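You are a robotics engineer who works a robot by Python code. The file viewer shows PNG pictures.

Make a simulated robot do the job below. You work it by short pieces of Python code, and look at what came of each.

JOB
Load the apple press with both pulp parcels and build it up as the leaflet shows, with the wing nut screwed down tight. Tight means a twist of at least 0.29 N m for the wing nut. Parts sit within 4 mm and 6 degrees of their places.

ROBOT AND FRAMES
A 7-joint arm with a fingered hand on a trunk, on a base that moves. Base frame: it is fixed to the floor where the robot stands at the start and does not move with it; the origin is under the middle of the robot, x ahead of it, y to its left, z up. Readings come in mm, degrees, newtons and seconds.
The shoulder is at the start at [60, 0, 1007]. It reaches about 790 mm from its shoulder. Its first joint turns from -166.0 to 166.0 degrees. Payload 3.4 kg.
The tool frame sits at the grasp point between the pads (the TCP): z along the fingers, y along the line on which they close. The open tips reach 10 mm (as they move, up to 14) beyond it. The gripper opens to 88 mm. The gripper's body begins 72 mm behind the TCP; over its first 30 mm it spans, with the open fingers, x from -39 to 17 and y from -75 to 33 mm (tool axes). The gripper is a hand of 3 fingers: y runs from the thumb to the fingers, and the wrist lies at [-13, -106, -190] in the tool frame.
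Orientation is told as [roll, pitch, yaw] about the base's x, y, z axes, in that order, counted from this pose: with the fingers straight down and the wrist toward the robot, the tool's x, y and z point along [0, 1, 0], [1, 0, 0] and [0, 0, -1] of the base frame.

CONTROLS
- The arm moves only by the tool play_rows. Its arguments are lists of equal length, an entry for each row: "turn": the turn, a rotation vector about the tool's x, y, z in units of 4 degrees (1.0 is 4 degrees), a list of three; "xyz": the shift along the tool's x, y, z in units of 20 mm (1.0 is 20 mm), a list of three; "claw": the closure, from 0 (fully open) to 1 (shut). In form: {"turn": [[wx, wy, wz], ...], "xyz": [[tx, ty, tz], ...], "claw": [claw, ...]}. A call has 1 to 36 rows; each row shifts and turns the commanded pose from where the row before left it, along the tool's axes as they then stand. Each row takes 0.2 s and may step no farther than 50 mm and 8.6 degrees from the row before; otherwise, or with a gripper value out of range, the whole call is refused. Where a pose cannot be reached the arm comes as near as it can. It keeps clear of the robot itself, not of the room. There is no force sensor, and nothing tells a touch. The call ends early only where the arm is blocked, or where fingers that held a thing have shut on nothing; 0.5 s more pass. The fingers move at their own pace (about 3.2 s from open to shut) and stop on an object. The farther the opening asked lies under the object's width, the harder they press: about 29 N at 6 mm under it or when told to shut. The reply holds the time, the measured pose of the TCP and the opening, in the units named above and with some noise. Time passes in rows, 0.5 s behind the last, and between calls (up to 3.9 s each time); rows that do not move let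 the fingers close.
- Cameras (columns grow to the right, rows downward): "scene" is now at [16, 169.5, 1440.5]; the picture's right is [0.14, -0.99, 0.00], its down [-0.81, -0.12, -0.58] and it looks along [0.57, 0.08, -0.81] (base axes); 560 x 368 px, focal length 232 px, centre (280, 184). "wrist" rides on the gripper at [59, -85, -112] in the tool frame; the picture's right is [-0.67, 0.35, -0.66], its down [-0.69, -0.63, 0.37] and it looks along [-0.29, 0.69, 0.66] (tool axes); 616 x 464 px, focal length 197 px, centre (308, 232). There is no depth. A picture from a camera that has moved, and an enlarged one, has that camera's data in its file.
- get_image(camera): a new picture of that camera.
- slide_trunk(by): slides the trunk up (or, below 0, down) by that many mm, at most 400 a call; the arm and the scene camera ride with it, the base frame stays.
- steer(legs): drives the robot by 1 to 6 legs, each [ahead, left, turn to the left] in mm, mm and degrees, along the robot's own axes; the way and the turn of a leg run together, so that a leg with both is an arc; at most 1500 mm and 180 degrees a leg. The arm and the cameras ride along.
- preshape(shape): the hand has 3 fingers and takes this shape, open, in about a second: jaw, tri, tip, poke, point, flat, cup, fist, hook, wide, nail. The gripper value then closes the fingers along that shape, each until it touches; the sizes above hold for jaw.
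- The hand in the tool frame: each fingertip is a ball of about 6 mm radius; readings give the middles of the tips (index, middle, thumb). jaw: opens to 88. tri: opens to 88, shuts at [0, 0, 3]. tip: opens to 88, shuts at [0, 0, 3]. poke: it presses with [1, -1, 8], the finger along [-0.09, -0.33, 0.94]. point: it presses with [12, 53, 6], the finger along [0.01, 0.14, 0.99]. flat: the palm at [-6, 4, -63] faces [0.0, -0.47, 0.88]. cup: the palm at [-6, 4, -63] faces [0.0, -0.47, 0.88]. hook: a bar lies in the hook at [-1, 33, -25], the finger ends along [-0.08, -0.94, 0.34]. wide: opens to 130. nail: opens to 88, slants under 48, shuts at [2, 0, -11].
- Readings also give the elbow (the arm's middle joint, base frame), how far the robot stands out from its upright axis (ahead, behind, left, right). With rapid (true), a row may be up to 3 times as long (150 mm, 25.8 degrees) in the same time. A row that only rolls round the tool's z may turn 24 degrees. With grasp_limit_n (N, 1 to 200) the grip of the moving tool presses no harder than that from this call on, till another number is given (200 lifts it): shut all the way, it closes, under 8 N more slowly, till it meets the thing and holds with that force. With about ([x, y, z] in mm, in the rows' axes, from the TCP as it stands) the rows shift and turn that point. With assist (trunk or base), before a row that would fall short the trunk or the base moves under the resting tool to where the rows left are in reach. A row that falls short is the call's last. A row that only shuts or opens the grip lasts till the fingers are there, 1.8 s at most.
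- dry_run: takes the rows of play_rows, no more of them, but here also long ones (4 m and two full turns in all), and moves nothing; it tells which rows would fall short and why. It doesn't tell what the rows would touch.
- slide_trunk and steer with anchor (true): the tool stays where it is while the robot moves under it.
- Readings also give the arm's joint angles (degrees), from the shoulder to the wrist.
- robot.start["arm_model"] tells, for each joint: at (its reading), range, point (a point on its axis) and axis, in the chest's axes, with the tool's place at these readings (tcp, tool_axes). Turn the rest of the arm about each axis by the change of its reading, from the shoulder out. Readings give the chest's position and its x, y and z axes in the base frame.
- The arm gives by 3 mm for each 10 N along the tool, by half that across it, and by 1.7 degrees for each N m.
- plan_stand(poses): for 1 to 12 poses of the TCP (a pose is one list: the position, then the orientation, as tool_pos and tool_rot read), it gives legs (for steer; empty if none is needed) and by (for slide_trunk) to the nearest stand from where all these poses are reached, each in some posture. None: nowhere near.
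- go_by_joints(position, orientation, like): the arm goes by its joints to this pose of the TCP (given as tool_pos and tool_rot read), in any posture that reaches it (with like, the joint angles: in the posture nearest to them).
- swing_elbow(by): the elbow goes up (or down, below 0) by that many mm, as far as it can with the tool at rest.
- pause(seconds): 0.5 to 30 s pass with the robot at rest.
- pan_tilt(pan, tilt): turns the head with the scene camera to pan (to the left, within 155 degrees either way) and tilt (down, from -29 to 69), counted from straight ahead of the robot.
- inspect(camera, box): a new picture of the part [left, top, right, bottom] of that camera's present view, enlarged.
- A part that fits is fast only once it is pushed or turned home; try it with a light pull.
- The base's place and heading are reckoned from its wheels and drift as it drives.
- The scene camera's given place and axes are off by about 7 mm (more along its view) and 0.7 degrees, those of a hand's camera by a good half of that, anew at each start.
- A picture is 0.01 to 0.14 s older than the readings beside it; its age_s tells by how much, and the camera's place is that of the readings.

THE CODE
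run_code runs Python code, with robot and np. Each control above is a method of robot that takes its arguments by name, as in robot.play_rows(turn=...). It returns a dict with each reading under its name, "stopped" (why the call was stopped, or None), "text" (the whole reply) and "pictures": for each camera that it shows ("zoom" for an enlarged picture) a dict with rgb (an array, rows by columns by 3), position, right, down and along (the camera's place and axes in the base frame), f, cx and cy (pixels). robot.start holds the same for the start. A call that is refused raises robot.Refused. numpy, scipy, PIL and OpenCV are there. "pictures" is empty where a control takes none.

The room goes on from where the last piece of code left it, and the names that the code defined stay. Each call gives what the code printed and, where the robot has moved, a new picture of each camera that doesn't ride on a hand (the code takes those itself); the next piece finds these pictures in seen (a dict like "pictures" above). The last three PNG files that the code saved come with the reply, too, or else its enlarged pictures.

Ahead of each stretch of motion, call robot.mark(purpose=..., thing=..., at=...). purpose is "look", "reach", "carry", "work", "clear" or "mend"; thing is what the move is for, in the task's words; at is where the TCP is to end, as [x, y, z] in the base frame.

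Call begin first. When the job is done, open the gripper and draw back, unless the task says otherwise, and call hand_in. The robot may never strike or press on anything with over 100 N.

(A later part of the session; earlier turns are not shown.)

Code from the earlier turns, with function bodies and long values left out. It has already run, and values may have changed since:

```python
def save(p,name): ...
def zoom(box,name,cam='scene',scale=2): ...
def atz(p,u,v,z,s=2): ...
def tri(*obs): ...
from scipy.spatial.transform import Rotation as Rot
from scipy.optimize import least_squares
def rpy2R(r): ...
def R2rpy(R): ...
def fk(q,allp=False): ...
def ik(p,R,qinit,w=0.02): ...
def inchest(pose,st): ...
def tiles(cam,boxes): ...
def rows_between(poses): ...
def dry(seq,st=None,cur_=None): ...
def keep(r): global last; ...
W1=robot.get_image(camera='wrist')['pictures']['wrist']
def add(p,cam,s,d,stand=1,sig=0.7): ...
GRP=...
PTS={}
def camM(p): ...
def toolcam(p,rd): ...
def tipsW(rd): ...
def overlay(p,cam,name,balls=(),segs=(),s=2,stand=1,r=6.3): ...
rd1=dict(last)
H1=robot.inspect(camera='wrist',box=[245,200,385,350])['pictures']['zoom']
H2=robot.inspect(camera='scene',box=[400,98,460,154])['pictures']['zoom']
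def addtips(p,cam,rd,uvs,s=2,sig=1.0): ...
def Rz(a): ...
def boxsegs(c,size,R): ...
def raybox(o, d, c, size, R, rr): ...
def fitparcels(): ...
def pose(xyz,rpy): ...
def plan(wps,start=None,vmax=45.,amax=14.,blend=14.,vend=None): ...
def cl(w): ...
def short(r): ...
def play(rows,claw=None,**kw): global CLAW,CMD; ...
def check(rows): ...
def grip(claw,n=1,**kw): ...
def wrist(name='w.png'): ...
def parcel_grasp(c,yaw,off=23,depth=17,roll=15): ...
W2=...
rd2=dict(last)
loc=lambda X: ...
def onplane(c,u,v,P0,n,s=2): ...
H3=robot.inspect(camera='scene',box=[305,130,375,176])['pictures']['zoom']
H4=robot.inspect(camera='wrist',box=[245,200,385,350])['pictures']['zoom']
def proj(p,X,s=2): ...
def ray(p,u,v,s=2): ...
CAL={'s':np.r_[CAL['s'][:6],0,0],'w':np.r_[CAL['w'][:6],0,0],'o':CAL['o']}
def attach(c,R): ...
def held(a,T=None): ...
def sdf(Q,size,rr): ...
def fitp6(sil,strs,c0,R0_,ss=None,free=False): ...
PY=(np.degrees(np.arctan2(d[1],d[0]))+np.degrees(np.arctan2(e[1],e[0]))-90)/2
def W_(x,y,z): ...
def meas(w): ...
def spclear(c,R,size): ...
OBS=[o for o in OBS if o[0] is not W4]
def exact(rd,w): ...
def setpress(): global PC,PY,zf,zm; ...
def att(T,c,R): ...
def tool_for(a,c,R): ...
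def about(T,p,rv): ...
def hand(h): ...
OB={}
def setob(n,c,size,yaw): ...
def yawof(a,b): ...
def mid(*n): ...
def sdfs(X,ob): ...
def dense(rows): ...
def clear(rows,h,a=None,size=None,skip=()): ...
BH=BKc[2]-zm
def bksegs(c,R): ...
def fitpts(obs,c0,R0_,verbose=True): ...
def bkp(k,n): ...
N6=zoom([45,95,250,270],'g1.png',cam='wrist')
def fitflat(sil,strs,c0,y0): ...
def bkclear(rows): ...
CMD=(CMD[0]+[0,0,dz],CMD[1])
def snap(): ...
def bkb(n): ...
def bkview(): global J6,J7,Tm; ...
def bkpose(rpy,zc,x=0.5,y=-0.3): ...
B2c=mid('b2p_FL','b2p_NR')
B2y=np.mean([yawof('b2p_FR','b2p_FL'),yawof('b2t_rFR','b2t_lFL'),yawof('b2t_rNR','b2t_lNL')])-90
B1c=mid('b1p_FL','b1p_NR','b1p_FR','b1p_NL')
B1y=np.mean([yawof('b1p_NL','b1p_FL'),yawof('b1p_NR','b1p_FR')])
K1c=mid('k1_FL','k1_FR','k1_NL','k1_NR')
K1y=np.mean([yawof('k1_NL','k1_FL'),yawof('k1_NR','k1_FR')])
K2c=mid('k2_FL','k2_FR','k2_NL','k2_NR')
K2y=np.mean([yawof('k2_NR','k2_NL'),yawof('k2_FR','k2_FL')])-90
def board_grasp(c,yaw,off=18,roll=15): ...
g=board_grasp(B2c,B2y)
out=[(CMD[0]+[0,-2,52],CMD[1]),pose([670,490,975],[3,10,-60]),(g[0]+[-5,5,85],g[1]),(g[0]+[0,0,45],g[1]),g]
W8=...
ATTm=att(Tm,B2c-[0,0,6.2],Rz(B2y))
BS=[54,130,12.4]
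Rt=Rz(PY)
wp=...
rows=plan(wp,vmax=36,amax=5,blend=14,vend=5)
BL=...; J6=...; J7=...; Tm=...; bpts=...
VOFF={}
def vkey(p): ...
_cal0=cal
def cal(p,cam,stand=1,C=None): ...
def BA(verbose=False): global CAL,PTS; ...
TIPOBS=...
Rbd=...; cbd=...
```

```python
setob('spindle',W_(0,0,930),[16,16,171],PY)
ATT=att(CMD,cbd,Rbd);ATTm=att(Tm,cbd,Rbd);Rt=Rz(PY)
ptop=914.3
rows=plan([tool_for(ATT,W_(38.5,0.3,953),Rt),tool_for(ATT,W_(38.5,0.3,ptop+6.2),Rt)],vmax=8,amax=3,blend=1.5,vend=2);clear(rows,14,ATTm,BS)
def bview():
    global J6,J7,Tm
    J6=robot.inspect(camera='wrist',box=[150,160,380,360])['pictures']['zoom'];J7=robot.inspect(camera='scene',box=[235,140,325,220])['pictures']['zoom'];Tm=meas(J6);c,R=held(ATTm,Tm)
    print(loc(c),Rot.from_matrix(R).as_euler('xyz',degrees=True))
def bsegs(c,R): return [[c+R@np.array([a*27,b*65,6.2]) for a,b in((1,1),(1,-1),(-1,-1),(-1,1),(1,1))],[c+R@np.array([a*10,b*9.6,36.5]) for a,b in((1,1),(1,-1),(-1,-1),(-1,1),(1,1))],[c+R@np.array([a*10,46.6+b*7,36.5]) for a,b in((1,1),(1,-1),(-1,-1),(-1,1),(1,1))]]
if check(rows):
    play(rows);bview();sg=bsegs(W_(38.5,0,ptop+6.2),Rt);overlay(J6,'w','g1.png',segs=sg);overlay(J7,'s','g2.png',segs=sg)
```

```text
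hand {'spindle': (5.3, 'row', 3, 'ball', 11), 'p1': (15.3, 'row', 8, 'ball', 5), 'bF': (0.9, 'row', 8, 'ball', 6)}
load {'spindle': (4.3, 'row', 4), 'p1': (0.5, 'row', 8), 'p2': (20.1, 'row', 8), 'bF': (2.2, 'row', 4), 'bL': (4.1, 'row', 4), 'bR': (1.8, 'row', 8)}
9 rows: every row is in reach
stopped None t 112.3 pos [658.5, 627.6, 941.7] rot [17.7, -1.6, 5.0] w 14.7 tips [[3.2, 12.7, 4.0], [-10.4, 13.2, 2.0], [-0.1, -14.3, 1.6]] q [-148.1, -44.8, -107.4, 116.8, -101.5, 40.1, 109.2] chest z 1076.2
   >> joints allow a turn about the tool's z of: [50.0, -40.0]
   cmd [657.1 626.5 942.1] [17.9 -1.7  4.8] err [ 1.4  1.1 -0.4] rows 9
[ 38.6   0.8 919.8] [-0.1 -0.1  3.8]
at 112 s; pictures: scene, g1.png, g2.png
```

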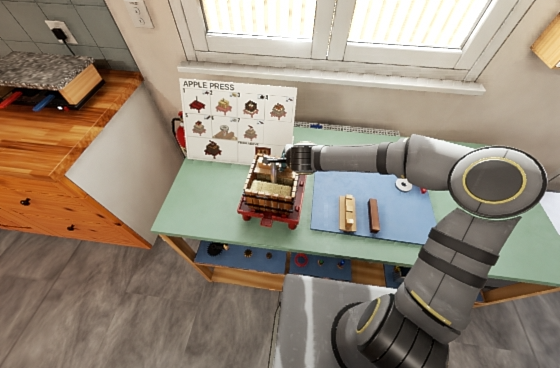

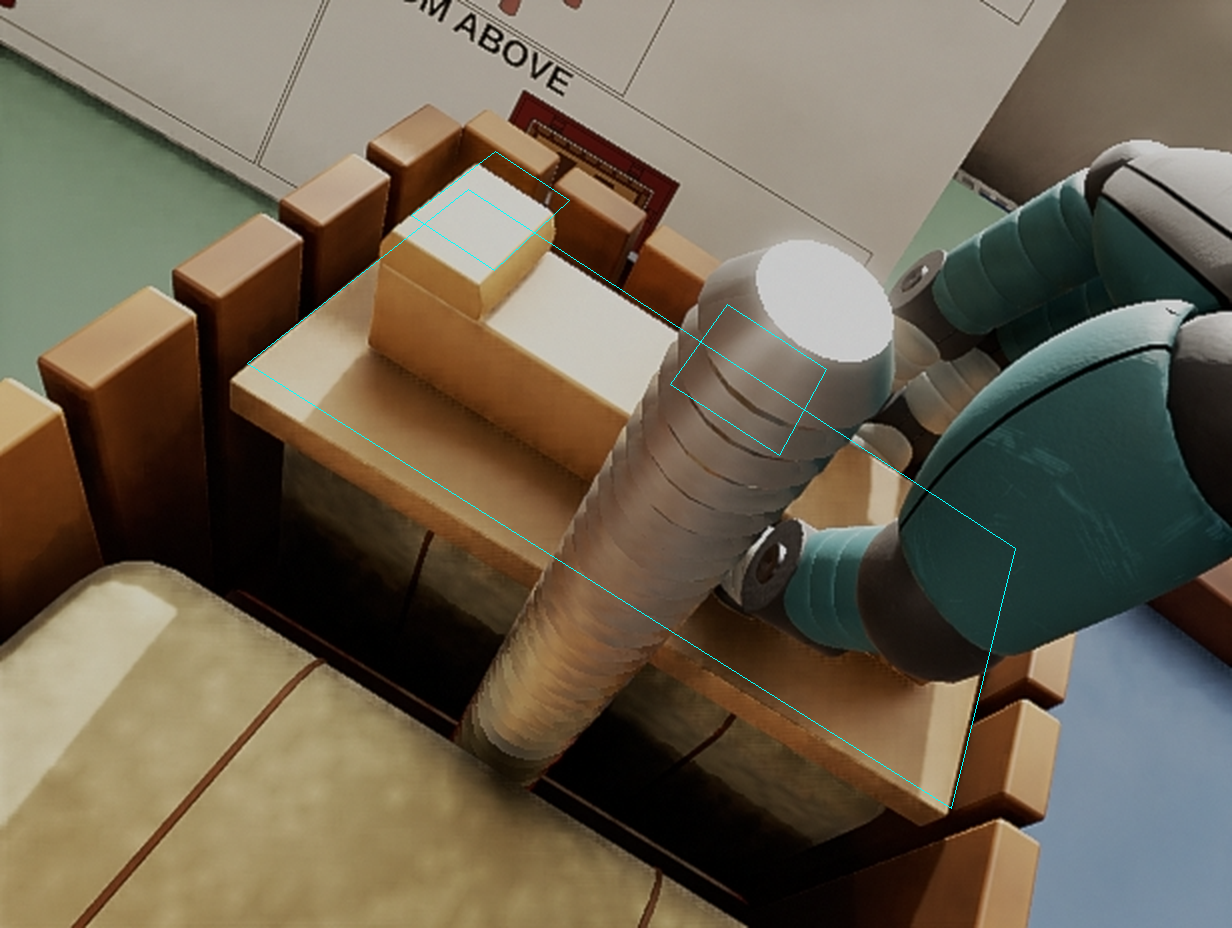

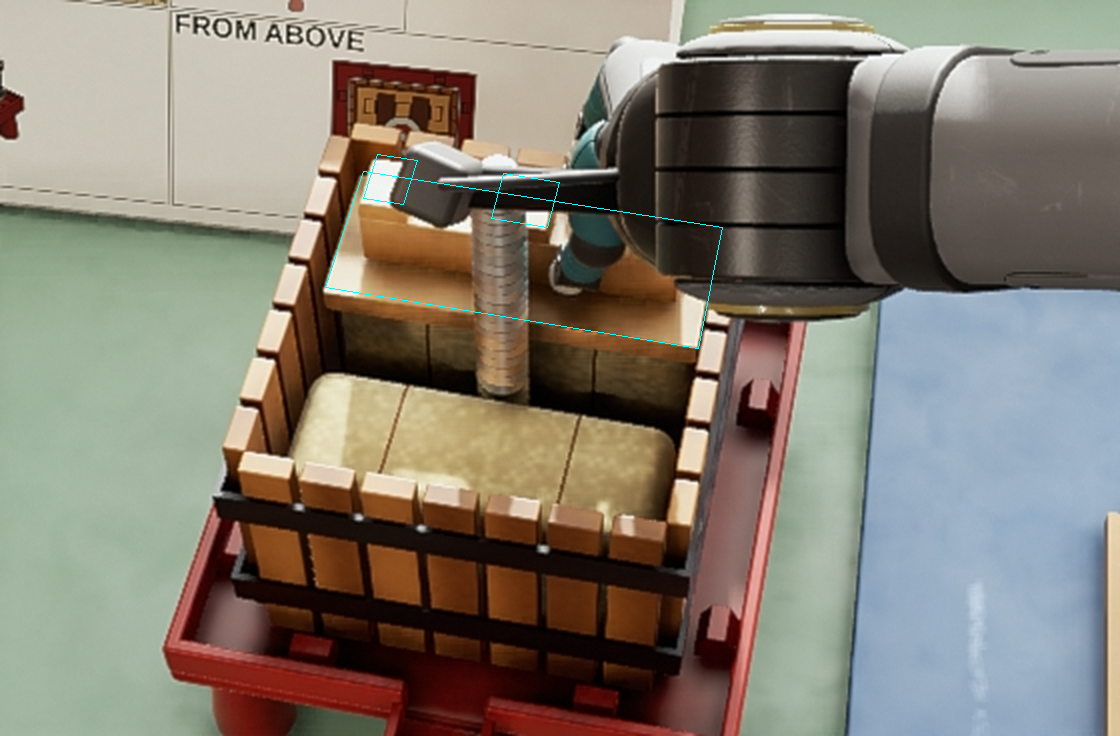

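```python
setob('rR',W_(38.5,0,ptop+27.5),[20,108,30],PY);setob('plR',W_(38.5,0,ptop+6),[54,130,12],PY)
B1c=mid('b1p_FL','b1p_NR','b1p_FR','b1p_NL');B1y=np.mean([yawof('b1p_NL','b1p_FL'),yawof('b1p_NR','b1p_FR')])
g=board_grasp(B1c,B1y+90,off=20)
out=[(CMD[0]+[0,-10,38],CMD[1]),pose([662,520,985],[15,0,30]),(g[0]+[0,8,90],g[1]),(g[0]+[0,0,45],g[1]),g]
rows=plan(out,blend=10,amax=8,vend=5);clear(rows[:5],19);clear(rows,24,skip=['bF','rR'])
if check(rows):
    robot.mark(purpose='clear',thing='first pressing board',at=out[0][0].tolist())
    grip(cl(26),1)
    robot.mark(purpose='reach',thing='second pressing board',at=g[0].tolist())
    play(rows,[cl(26)]*4+[cl(36)]*(len(rows)-4))
    W9=wrist();Tm=meas(W9);print(Tm[0],R2rpy(Tm[1]));overlay(W9,'w','w.png',segs=boxsegs(*OB['r1'])+boxsegs(*OB['pl1']))
    J7=robot.inspect(camera='scene',box=[235,140,325,220])['pictures']['zoom'];overlay(J7,'s','g2.png',segs=sg+bksegs(W_(0,0,889.7),Rz(PY))[:1])
```

```text
hand {'spindle': (6.0, 'row', 0, 'ball', 11), 'p1': (17.4, 'row', 0, 'ball', 5), 'bF': (1.8, 'row', 0, 'ball', 6), 'rR': (1.1, 'row', 1, 'ball', 0), 'plR': (6.0, 'row', 0, 'ball', 5)}
hand {'spindle': (4.2, 'row', 0, 'ball', 10), 'mat': (16.4, 'row', 21, 'ball', 5), 'p1': (17.5, 'row', 0, 'ball', 5), 'p2': (26.8, 'row', 0, 'ball', 10), 'r1': (7.0, 'row', 20, 'ball', 0), 'pl1': (5.2, 'row', 21, 'ball', 5), 'plR': (6.2, 'row', 0, 'ball', 5)}
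22 rows: every row is in reach
stopped None t 113.9 pos [657.8, 627.2, 943.4] rot [17.8, -1.7, 5.0] w 24.5 tips [[4.4, 17.9, 3.5], [-10.1, 18.1, 2.2], [-1.1, -18.9, 1.1]] q [-148.0, -44.7, -107.3, 116.8, -101.5, 40.1, 109.2] chest z 1077.1
   >> joints allow a turn about the tool's z of: [50.0, -40.0]
   cmd [657.1 626.5 942.1] [17.9 -1.7  4.8] err [0.7 0.7 1.3] rows 1
stopped None t 118.7 pos [650.0, 387.8, 819.1] rot [14.9, 0.2, 96.7] w 35.6 tips [[5.2, 23.9, 3.5], [-8.8, 24.1, 3.3], [-0.4, -24.1, 1.9]] q [-126.2, -75.4, -118.4, 85.4, -27.9, 66.9, -79.4] chest z 1077.4
   >> joints allow a turn about the tool's z of: [70.0, -100.0]
   cmd [649.4 387.7 819.7] [15.   0.  96.7] err [ 0.6  0.1 -0.6] rows 22
[650.3 386.9 820.1] [15.   0.2 96.7]
at 119 s; pictures: scene, w.png, g2.png
```

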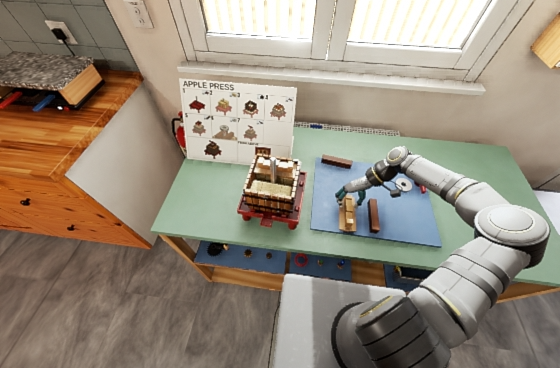

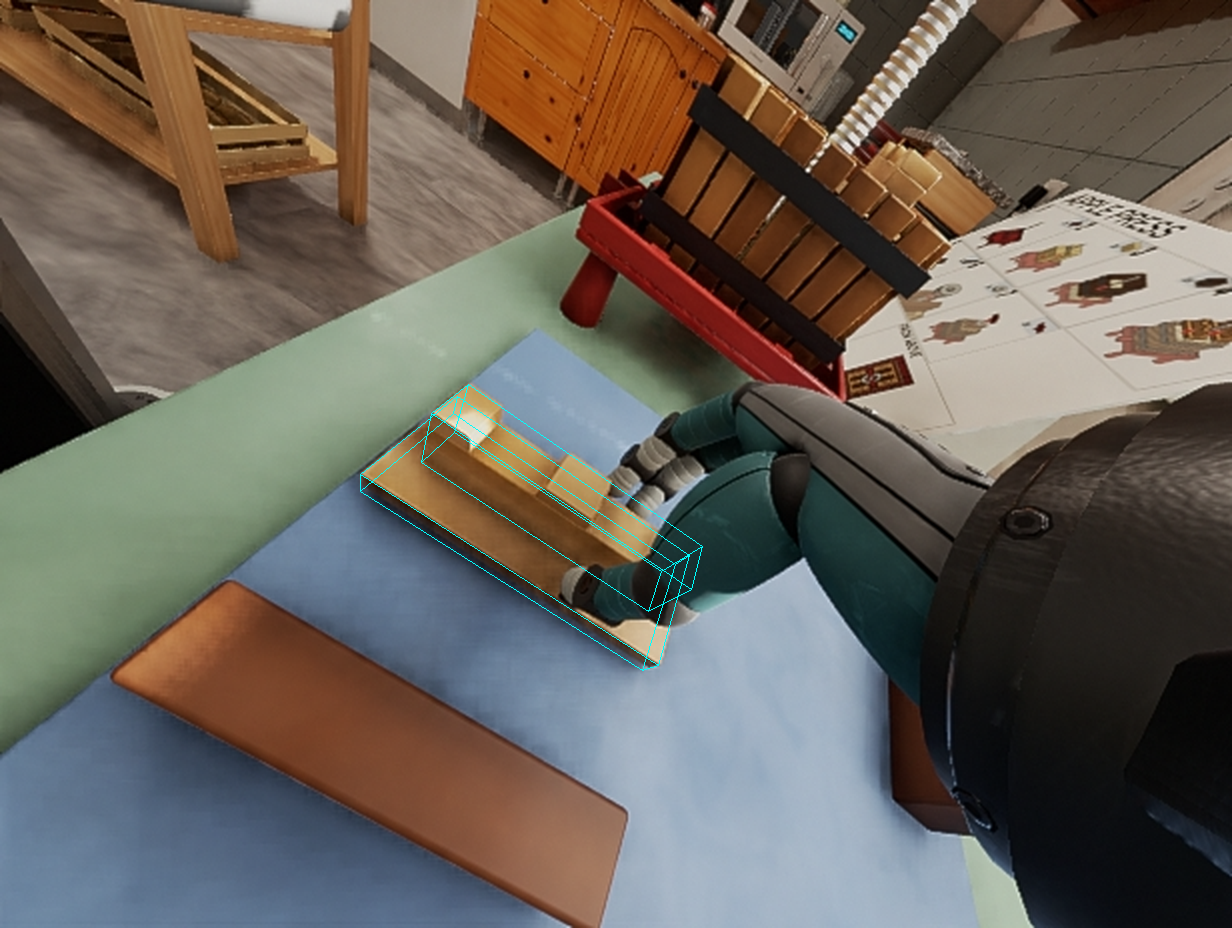

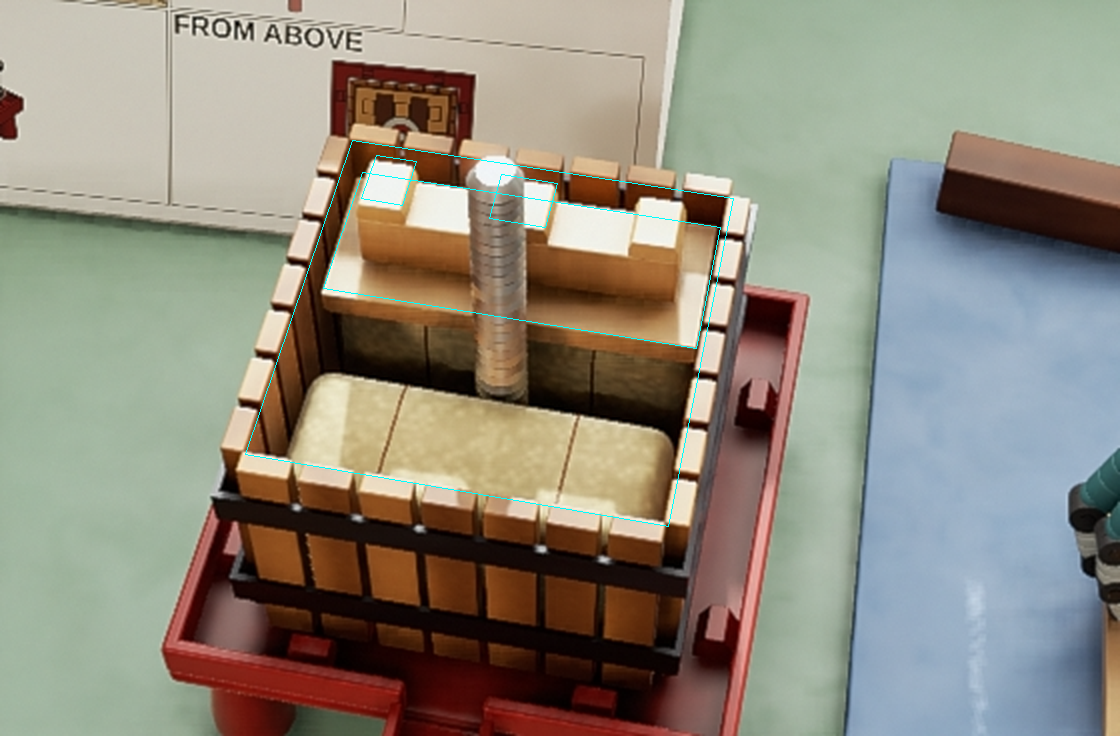

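```python
JR=J7;NR1=robot.inspect(camera='wrist',box=[340,0,500,160])['pictures']['zoom']
for n in('r1','pl1'): OB.pop(n)
ATTm=att(Tm,B1c-[0,0,6.2],Rz(B1y+90))
wp=[(CMD[0]+[0,0,70],CMD[1]),tool_for(ATTm,W_(-48,-170,975),Rz(PY+20)),tool_for(ATTm,W_(-56,-70,975),Rt),tool_for(ATTm,W_(-44,0,960),Rt)]
rows=plan(wp,vmax=36,amax=5,blend=14,vend=5);clear(rows,15,ATTm,BS,skip=['mat'])
if check(rows+plan([tool_for(ATTm,W_(-38.5,0,921),Rt)],start=rows[-1])):
    grip(1.0,3)
    robot.mark(purpose='carry',thing='second pressing board',at=tool_for(ATTm,W_(-38.5,0,921),Rt)[0].tolist())
    play(rows)
    J6=zoom([150,140,400,360],'g1.png',cam='wrist');J7=zoom([230,150,320,230],'g2.png');Tm=meas(J6);print(Tm[0],R2rpy(Tm[1]),loc(held(ATTm,Tm)[0]))
    bpts(J6,'w',*held(ATTm,Tm));bpts(J7,'s',*held(ATTm,Tm));print(proj(cal(J6,'w'),PTS['sp_top']),proj(cal(J7,'s'),PTS['sp_top']))
```

```text
hand {'spindle': (6.6, 'row', 25, 'ball', 2)}
load {'spindle': (9.0, 'row', 25), 'bN': (13.9, 'row', 25), 'bL': (14.8, 'row', 25), 'bR': (14.0, 'row', 25)}
30 rows: every row is in reach
stopped None t 120.7 pos [649.9, 387.8, 818.8] rot [14.9, 0.2, 96.7] w 16.1 tips [[5.6, 14.0, 2.9], [-10.1, 14.4, 3.3], [-0.2, -13.7, 2.6]] q [-126.2, -75.4, -118.4, 85.4, -28.0, 66.9, -79.4] chest z 1077.4
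   >> joints allow a turn about the tool's z of: [70.0, -100.0]
   cmd [649.4 387.7 819.7] [15.   0.  96.7] err [ 0.5  0.1 -0.9] rows 3
stopped None t 127.1 pos [576.8, 617.6, 982.8] rot [14.9, 0.4, 4.0] w 15.8 tips [[5.6, 14.0, 2.9], [-10.1, 14.4, 3.3], [-0.2, -13.7, 2.6]] q [-14.3, 1.2, 23.4, 128.6, -47.7, 19.3, 87.5] chest z 1076.1
   >> joints allow a turn about the tool's z of: [170.0, -10.0]
   cmd [575.2 617.9 983.1] [15.   0.2  3.9] err [ 1.6 -0.3 -0.3] rows 26
[576.  616.6 982.9] [15.   0.3  3.9] [-43.3  -1.3 959.8]
{'pNL': (213, 411), 'pNR': (845, 815), 'pFL': (418, 245), 'pFR': (910, 581), 'lFL': (443, 219), 'lNL': (364, 281), 'lFR': (512, 267), 'mFL': (655, 365), 'mNL': (602, 441), 'mFR': (744, 426), 'mNR': (700, 507)}
{'pNL': (297, 320), 'pNR': (714, 391), 'pFL': (343, 185), 'pFR': (742, 250), 'lFL': (355, 172), 'lNL': (337, 223), 'lFR': (400, 179), 'mFL': (496, 195), 'mNL': (481, 246), 'mFR': (558, 205), 'mNR': (544, 257)}
[803.3 228.6] [544.1  76.3]
at 127 s; pictures: scene, g1.png, g2.png
```

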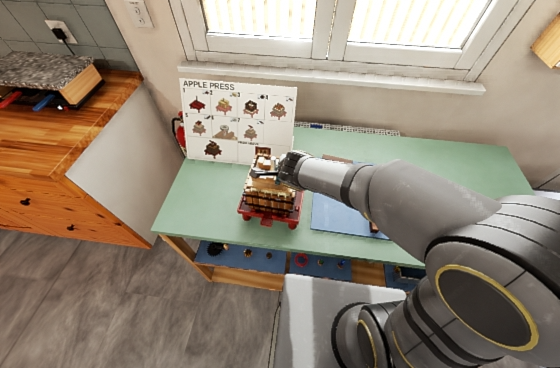

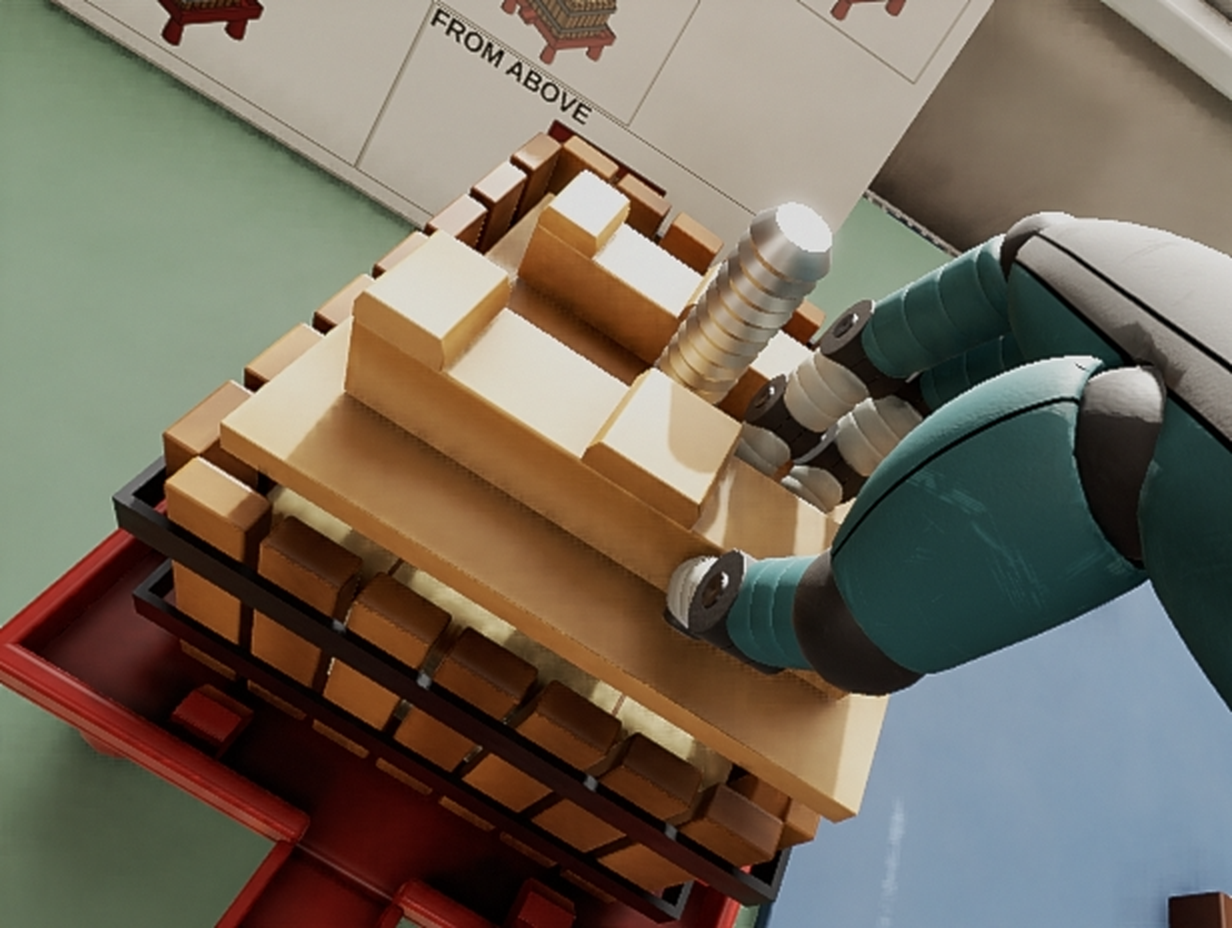

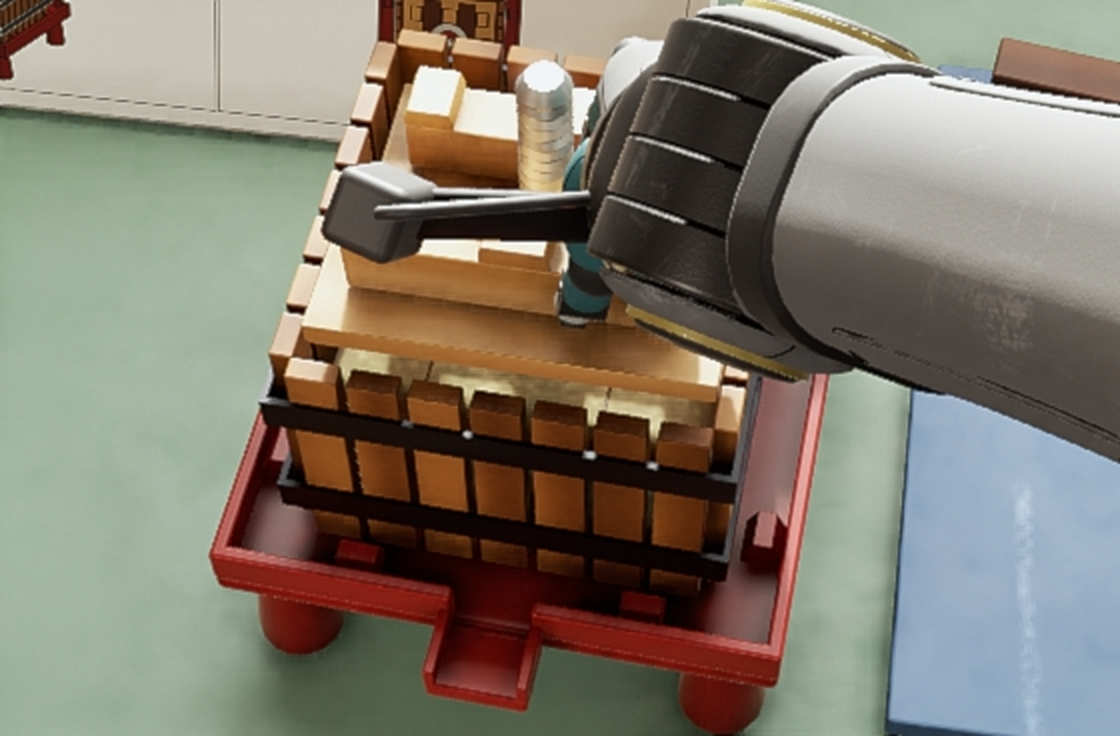

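```python
cbk,Rbk=fitpts([(J6,'w',2,[(bkp('h','NL'),(112,496)),(bkp('g','NL'),(133,594)),(bkp('h','NR'),(776,899)),(bkp('t','FL'),(562,146))]),(J7,'s',2,[(bkp('h','NL'),(259,402)),(bkp('h','NR'),(739,484)),(bkp('g','NL'),(276,482)),(bkp('g','NR'),(730,562))])],W_(0,1,890),Rt);print('basket',loc(cbk))
cr,Rr=fitpts([(J6,'w',2,[(BL['lFL'],(585,169)),(BL['lNL'],(547,207)),(BL['lFR'],(629,198))]),(JR,'s',2,[(BL['pNL'],(322,294)),(BL['pNR'],(696,349)),(BL['lNL'],(359,206)),(BL['lFL'],(373,161))])],W_(38.5,0,920),Rt);print('rear',loc(cr))
cbd,Rbd=fitpts([(J6,'w',2,[(BL['pNL'],(220,422)),(BL['pNR'],(857,815)),(BL['lNL'],(363,291)),(BL['lFL'],(441,229)),(BL['mNL'],(598,441)),(BL['mNR'],(698,504)),(BL['mFL'],(653,368)),(BL['mFR'],(741,425))]),
 (J7,'s',2,[(BL['pNL'],(302,325)),(BL['pNR'],(718,388)),(BL['mNL'],(481,246)),(BL['mNR'],(544,256))])],*held(ATTm,Tm));print(loc(cbd),PY)
ATT=att(CMD,cbd,Rbd);ATTm=att(Tm,cbd,Rbd)
rows=plan([tool_for(ATT,W_(-38.3,0.3,953),Rt),tool_for(ATT,W_(-38.3,0.3,cr[2]),Rt)],vmax=8,amax=3,blend=1.5,vend=2);clear(rows,14,ATTm,BS)
if np.linalg.norm(loc(cbd)-[-43,-1,959])<5 and abs(cr[2]-920)<3 and check(rows):
    play(rows);bview();sg=bsegs(W_(-38.5,0,cr[2]),Rt);overlay(J6,'w','g1.png',segs=sg);overlay(J7,'s','g2.png',segs=sg)
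```

```text
c [619.2 643.4 889.5] rpy [0.3 0.1 4.4] res [0.5 0.6 0.4 0.1 0.2 0.5 0.7 0.4]
basket [  0.8   1.6 889.5]
c [656.5 645.  920.7] rpy [-0.1 -2.5  5. ] res [0.3 0.1 0.5 0.1 0.1 0.4 0.7]
rear [ 38.1   0.7 920.7]
c [575.7 636.1 958.9] rpy [-2.6  0.8  3.7] res [0.3 0.4 0.2 0.1 0.3 0.2 0.3 0.3 0.3 0.4 0.4 0.3]
[-43.1  -2.7 958.9] 3.9356202416857555
hand {'spindle': (4.5, 'row', 8, 'ball', 1), 'p2': (17.0, 'row', 8, 'ball', 5), 'bN': (6.1, 'row', 8, 'ball', 10), 'bR': (29.5, 'row', 8, 'ball', 6), 'rR': (27.3, 'row', 8, 'ball', 7), 'plR': (26.3, 'row', 8, 'ball', 6)}
load {'spindle': (4.0, 'row', 8), 'p1': (25.1, 'row', 8), 'p2': (-0.3, 'row', 8), 'bN': (1.1, 'row', 5), 'bL': (3.4, 'row', 8), 'bR': (2.5, 'row', 5), 'plR': (23.5, 'row', 8)}
9 rows: every row is in reach
stopped None t 129.2 pos [580.2, 618.8, 944.1] rot [17.6, -0.6, 3.8] w 15.8 tips [[5.6, 14.0, 2.9], [-10.1, 14.4, 3.3], [-0.2, -13.7, 2.6]] q [-17.9, 7.5, 19.3, 131.4, -82.9, 14.4, 123.0] chest z 1076.1
   >> joints allow a turn about the tool's z of: [170.0, 0.0]
   cmd [579.6 620.1 944. ] [17.6 -0.6  4.2] err [ 0.6 -1.3  0.1] rows 9
[-38.1   1.4 921.1] [-0.1 -0.2  3.7]
at 129 s; pictures: scene, g1.png, g2.png
```

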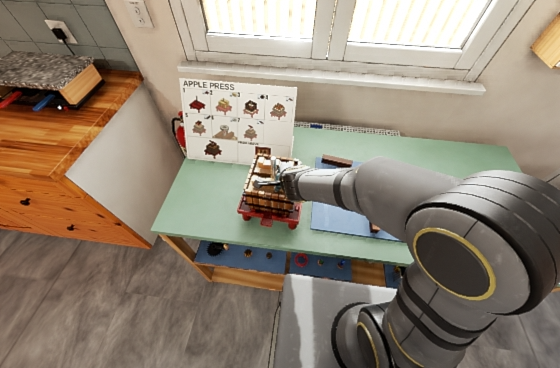

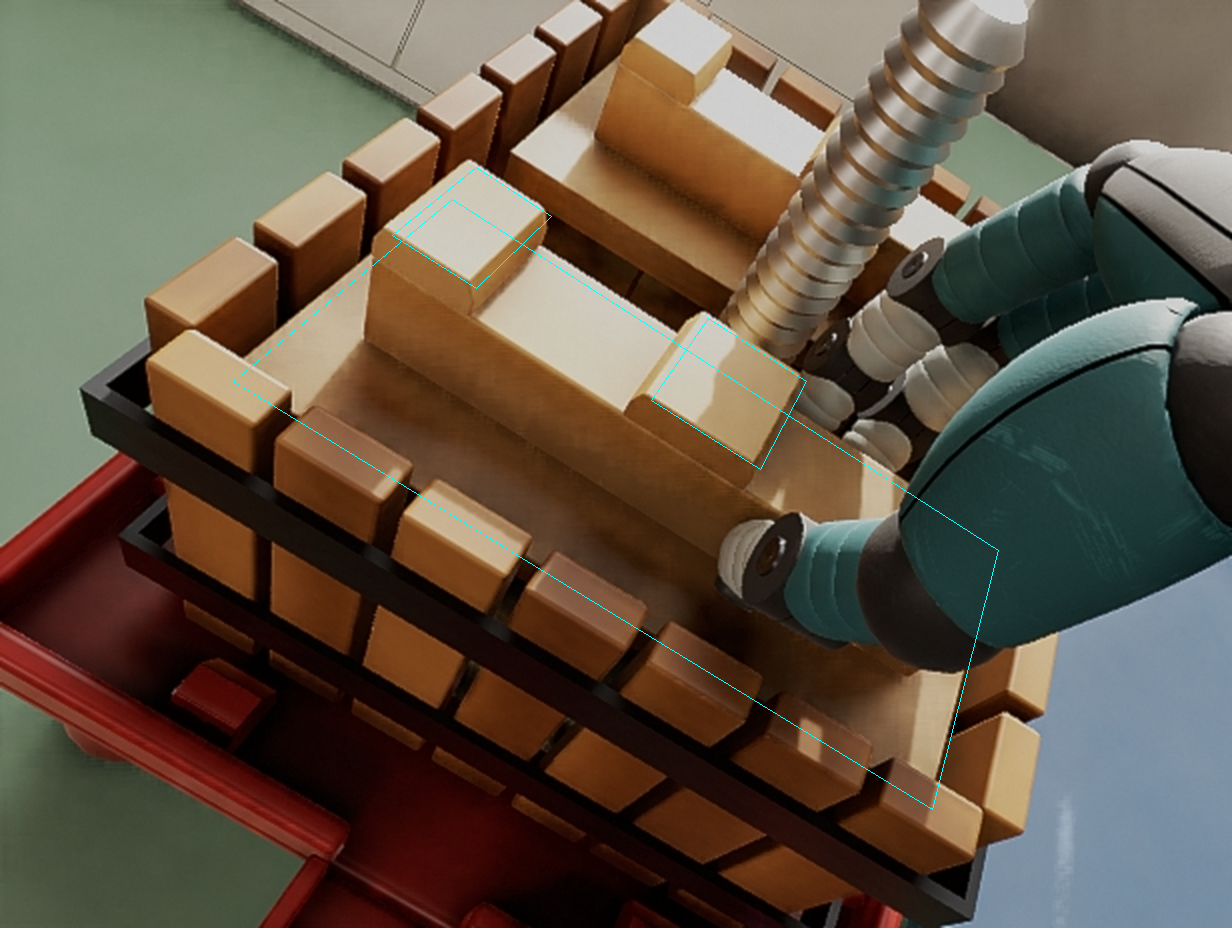

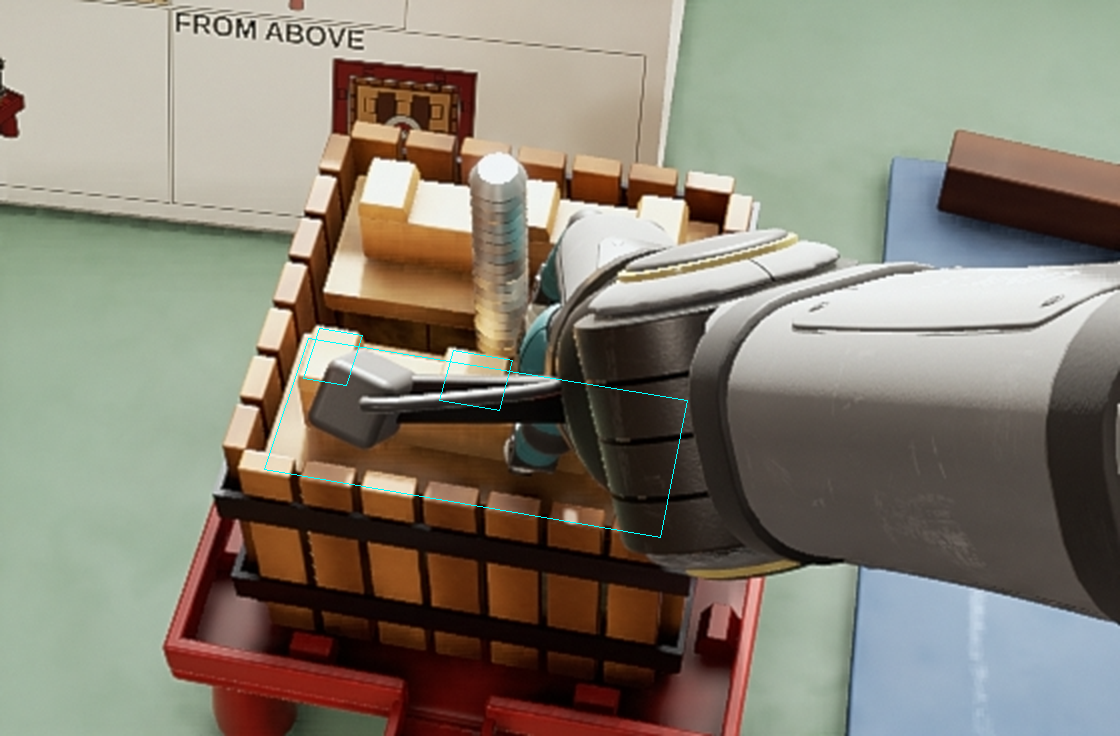

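```python
setob('rF',W_(-38.5,0,ptop+27.5),[20,108,30],PY);setob('plF',W_(-38.5,0,ptop+6),[54,130,12],PY)
K1c=mid('k1_FL','k1_FR','k1_NL','k1_NR');K1y=np.mean([yawof('k1_NL','k1_FL'),yawof('k1_NR','k1_FR')]);K2c=mid('k2_FL','k2_FR','k2_NL','k2_NR');K2y=np.mean([yawof('k2_NR','k2_NL'),yawof('k2_FR','k2_FL')])-90
def block_grasp(ctop,yaw,off=24,roll=10):
    R=rpy2R([roll,0,yaw]);return (ctop+[0,0,-7.5]-off*rpy2R([0,0,yaw])[:,0],R)
g=block_grasp(K1c,K1y+90)
out=[(CMD[0]+[0,-10,38],CMD[1]),pose([600,510,985],[14,0,28]),(g[0]+[-4,15,90],g[1]),(g[0]+[0,0,40],g[1]),g]
rows=plan(out,blend=10,amax=8,vend=5);clear(rows[:5],19);clear(rows[4:],26)
if check(rows):
    robot.mark(purpose='clear',thing='second pressing board',at=out[0][0].tolist())
    grip(cl(26),1)
    robot.mark(purpose='reach',thing='first block',at=g[0].tolist())
    play(rows,[cl(26)]*4+[cl(40)]*(len(rows)-4))
    W9=wrist();Tm=meas(W9);print(Tm[0],R2rpy(Tm[1]));overlay(W9,'w','w.png',segs=boxsegs(*OB['k1']))
    JR=robot.inspect(camera='scene',box=[235,140,325,220])['pictures']['zoom'];overlay(JR,'s','g2.png',segs=sg+bsegs(W_(38.5,0,cr[2]),Rt))
```

```text
hand {'spindle': (2.8, 'row', 0, 'ball', 1), 'p2': (18.9, 'row', 0, 'ball', 5), 'bN': (1.6, 'row', 0, 'ball', 10), 'bR': (29.5, 'row', 0, 'ball', 6), 'rR': (27.2, 'row', 0, 'ball', 7), 'plR': (25.5, 'row', 0, 'ball', 6), 'rF': (0.4, 'row', 1, 'ball', 0), 'plF': (7.6, 'row', 0, 'ball', 5)}
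hand {'spindle': (18.4, 'row', 0, 'ball', 0), 'mat': (11.0, 'row', 17, 'ball', 5), 'bN': (7.8, 'row', 0, 'ball', 10), 'bR': (16.7, 'row', 0, 'ball', 5), 'k1': (7.1, 'row', 17, 'ball', 0), 'rR': (25.0, 'row', 0, 'ball', 6), 'plR': (28.1, 'row', 0, 'ball', 5), 'rF': (8.6, 'row', 0, 'ball', 10), 'plF': (19.3, 'row', 0, 'ball', 5)}
22 rows: every row is in reach
stopped None t 130.4 pos [579.9, 618.5, 943.7] rot [17.6, -0.6, 3.8] w 23.7 tips [[5.0, 18.6, 3.8], [-10.7, 19.1, 3.9], [-0.7, -18.8, 3.4]] q [-17.9, 7.5, 19.2, 131.5, -83.4, 14.3, 123.6] chest z 1076.1
   >> joints allow a turn about the tool's z of: [170.0, 0.0]
   cmd [579.6 620.1 944. ] [17.6 -0.6  4.2] err [ 0.3 -1.6 -0.3] rows 1
stopped None t 136.2 pos [664.0, 305.3, 813.5] rot [10.2, 0.1, 97.0] w 38.4 tips [[4.3, 26.0, 3.1], [-9.6, 26.6, 4.5], [0.0, -27.2, 3.2]] q [6.8, 58.7, -24.2, 79.8, 50.6, 80.2, -136.3] chest z 1077.5
   >> joints allow a turn about the tool's z of: [360.0, -90.0]
   cmd [663.4 303.9 813.6] [10.   0.  96.9] err [ 0.6  1.4 -0.1] rows 22
[664.5 304.5 813.2] [10.2  0.1 96.9]
at 136 s; pictures: scene, w.png, g2.png
```

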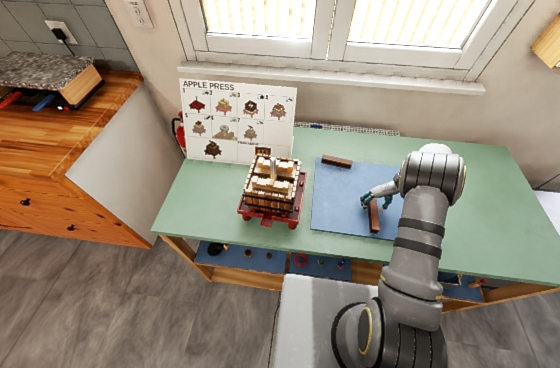

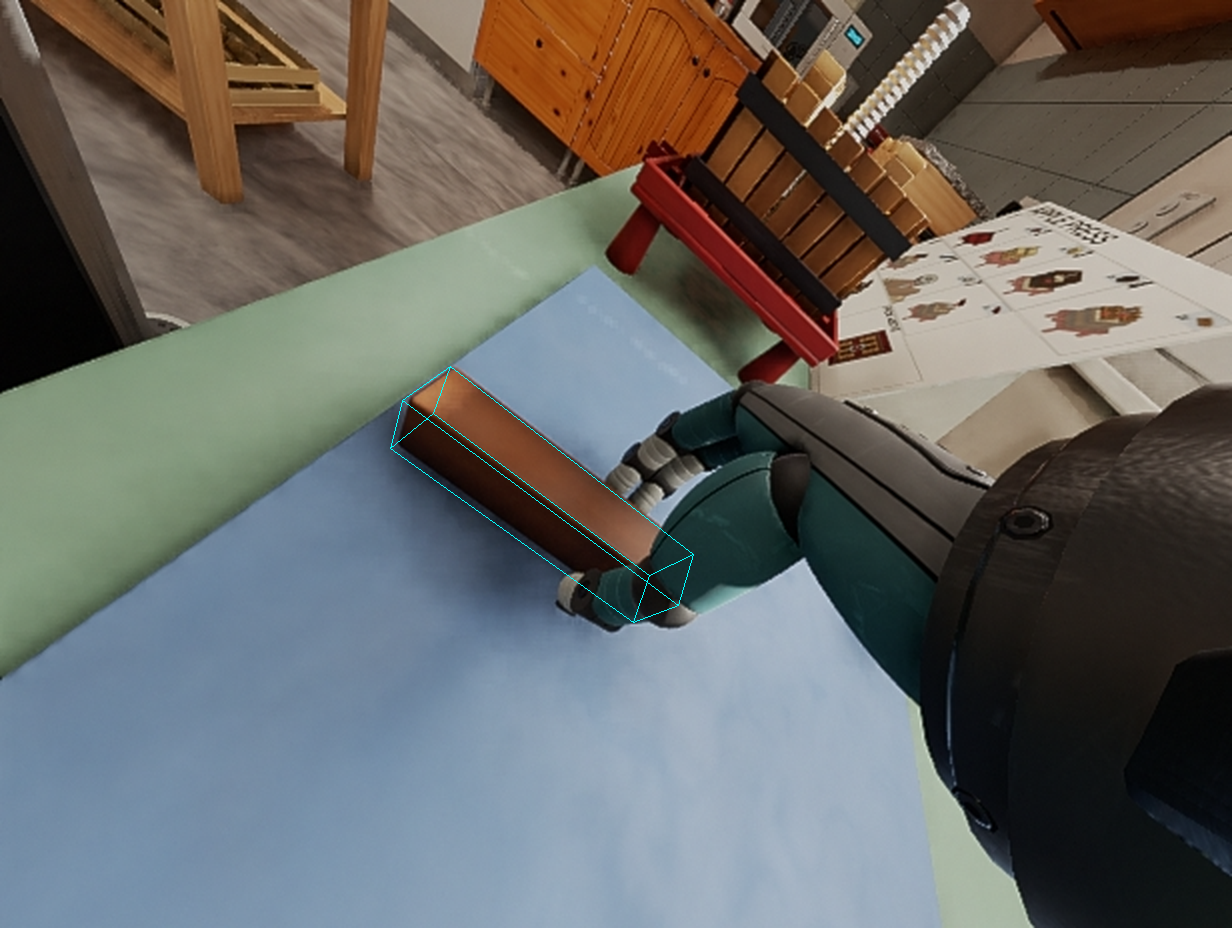

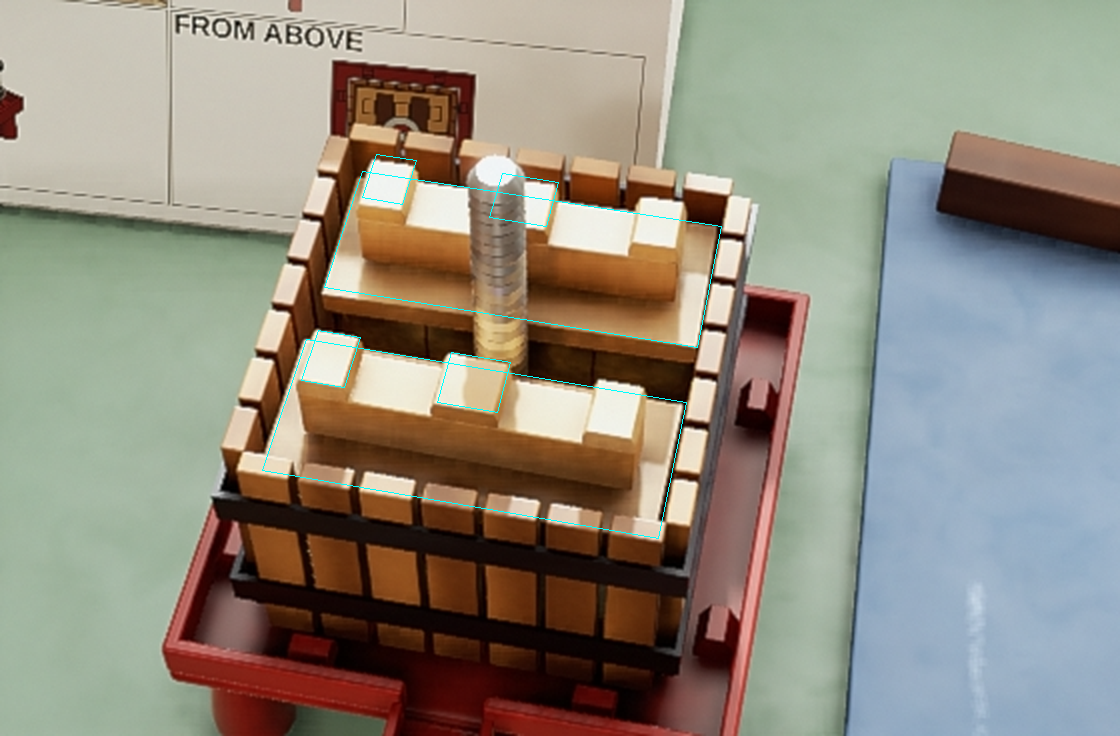

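```python
OB.pop('k1');KS=[118,24,30.3]
ATTm=att(Tm,K1c-[0,0,15.15],Rz(K1y))
wp=[(CMD[0]+[0,0,60],CMD[1]),tool_for(ATTm,W_(0,-130,995),Rt),tool_for(ATTm,W_(0,-55,993),Rt),tool_for(ATTm,W_(1,-29,983),Rt)]
rows=plan(wp,vmax=36,amax=5,blend=14,vend=5);clear(rows,16,ATTm,KS,skip=['mat'])
KL={a+b+c:(sx*58.5,sy*11.5,sz*14.9) for a,sx in(('N',-1),('F',1)) for b,sy in(('L',1),('R',-1)) for c,sz in(('t',1),('b',-1))}
def kpts(p,cam,c,R): print({k:tuple(np.round(proj(cal(p,cam),c+R@np.array(v))).astype(int).tolist()) for k,v in KL.items()})
if check(rows+plan([tool_for(ATTm,W_(0,-24,965),Rt)],start=rows[-1])):
    grip(1.0,3)
    robot.mark(purpose='carry',thing='first block',at=tool_for(ATTm,W_(0,-24,965),Rt)[0].tolist())
    play(rows)
    J6=zoom([150,140,400,360],'g1.png',cam='wrist');J7=zoom([235,135,325,215],'g2.png');Tm=meas(J6);print(Tm[0],R2rpy(Tm[1]),loc(held(ATTm,Tm)[0]))
    kpts(J6,'w',*held(ATTm,Tm));kpts(J7,'s',*held(ATTm,Tm));print(proj(cal(J6,'w'),PTS['sp_top']),proj(cal(J7,'s'),PTS['sp_top']))
```

```text
hand {'spindle': (6.4, 'row', 16, 'ball', 1), 'rR': (22.3, 'row', 17, 'ball', 5)}
load {'spindle': (9.0, 'row', 17), 'bN': (29.5, 'row', 17), 'bF': (29.3, 'row', 17), 'rR': (11.0, 'row', 17), 'rF': (11.1, 'row', 17)}
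21 rows: every row is in reach
stopped None t 138.1 pos [664.0, 305.3, 813.4] rot [10.2, 0.1, 97.0] w 19.0 tips [[4.4, 15.0, 2.7], [-9.7, 14.9, 3.3], [-0.1, -16.0, 2.0]] q [6.8, 58.7, -24.2, 79.8, 50.6, 80.2, -136.3] chest z 1077.5
   >> joints allow a turn about the tool's z of: [360.0, -90.0]
   cmd [663.4 303.9 813.6] [10.   0.  96.9] err [ 0.6  1.4 -0.2] rows 3
stopped None t 142.6 pos [648.8, 614.3, 989.6] rot [10.3, 0.3, 93.9] w 18.8 tips [[4.4, 15.0, 2.7], [-9.7, 14.9, 3.3], [-0.1, -16.0, 2.0]] q [-27.3, 35.3, -18.2, 80.6, 51.6, 72.6, -90.1] chest z 1077.6
   >> joints allow a turn about the tool's z of: [180.0, -50.0]
   cmd [646.6 615.1 990.3] [10.2  0.1 94. ] err [ 2.2 -0.8 -0.7] rows 18
[646.4 616.2 989.2] [10.4  0.3 93.9] [  0.9 -27.8 982.1]
{'NLt': (404, 185), 'NLb': (369, 285), 'NRt': (306, 255), 'NRb': (281, 355), 'FLt': (915, 579), 'FLb': (824, 623), 'FRt': (886, 684), 'FRb': (791, 719)}
{'NLt': (512, 410), 'NLb': (514, 468), 'NRt': (589, 422), 'NRb': (587, 480), 'FLt': (587, 127), 'FLb': (586, 189), 'FRt': (657, 137), 'FRb': (653, 199)}
[754.9 284.3] [498.  216.7]
at 143 s; pictures: scene, g1.png, g2.png
```

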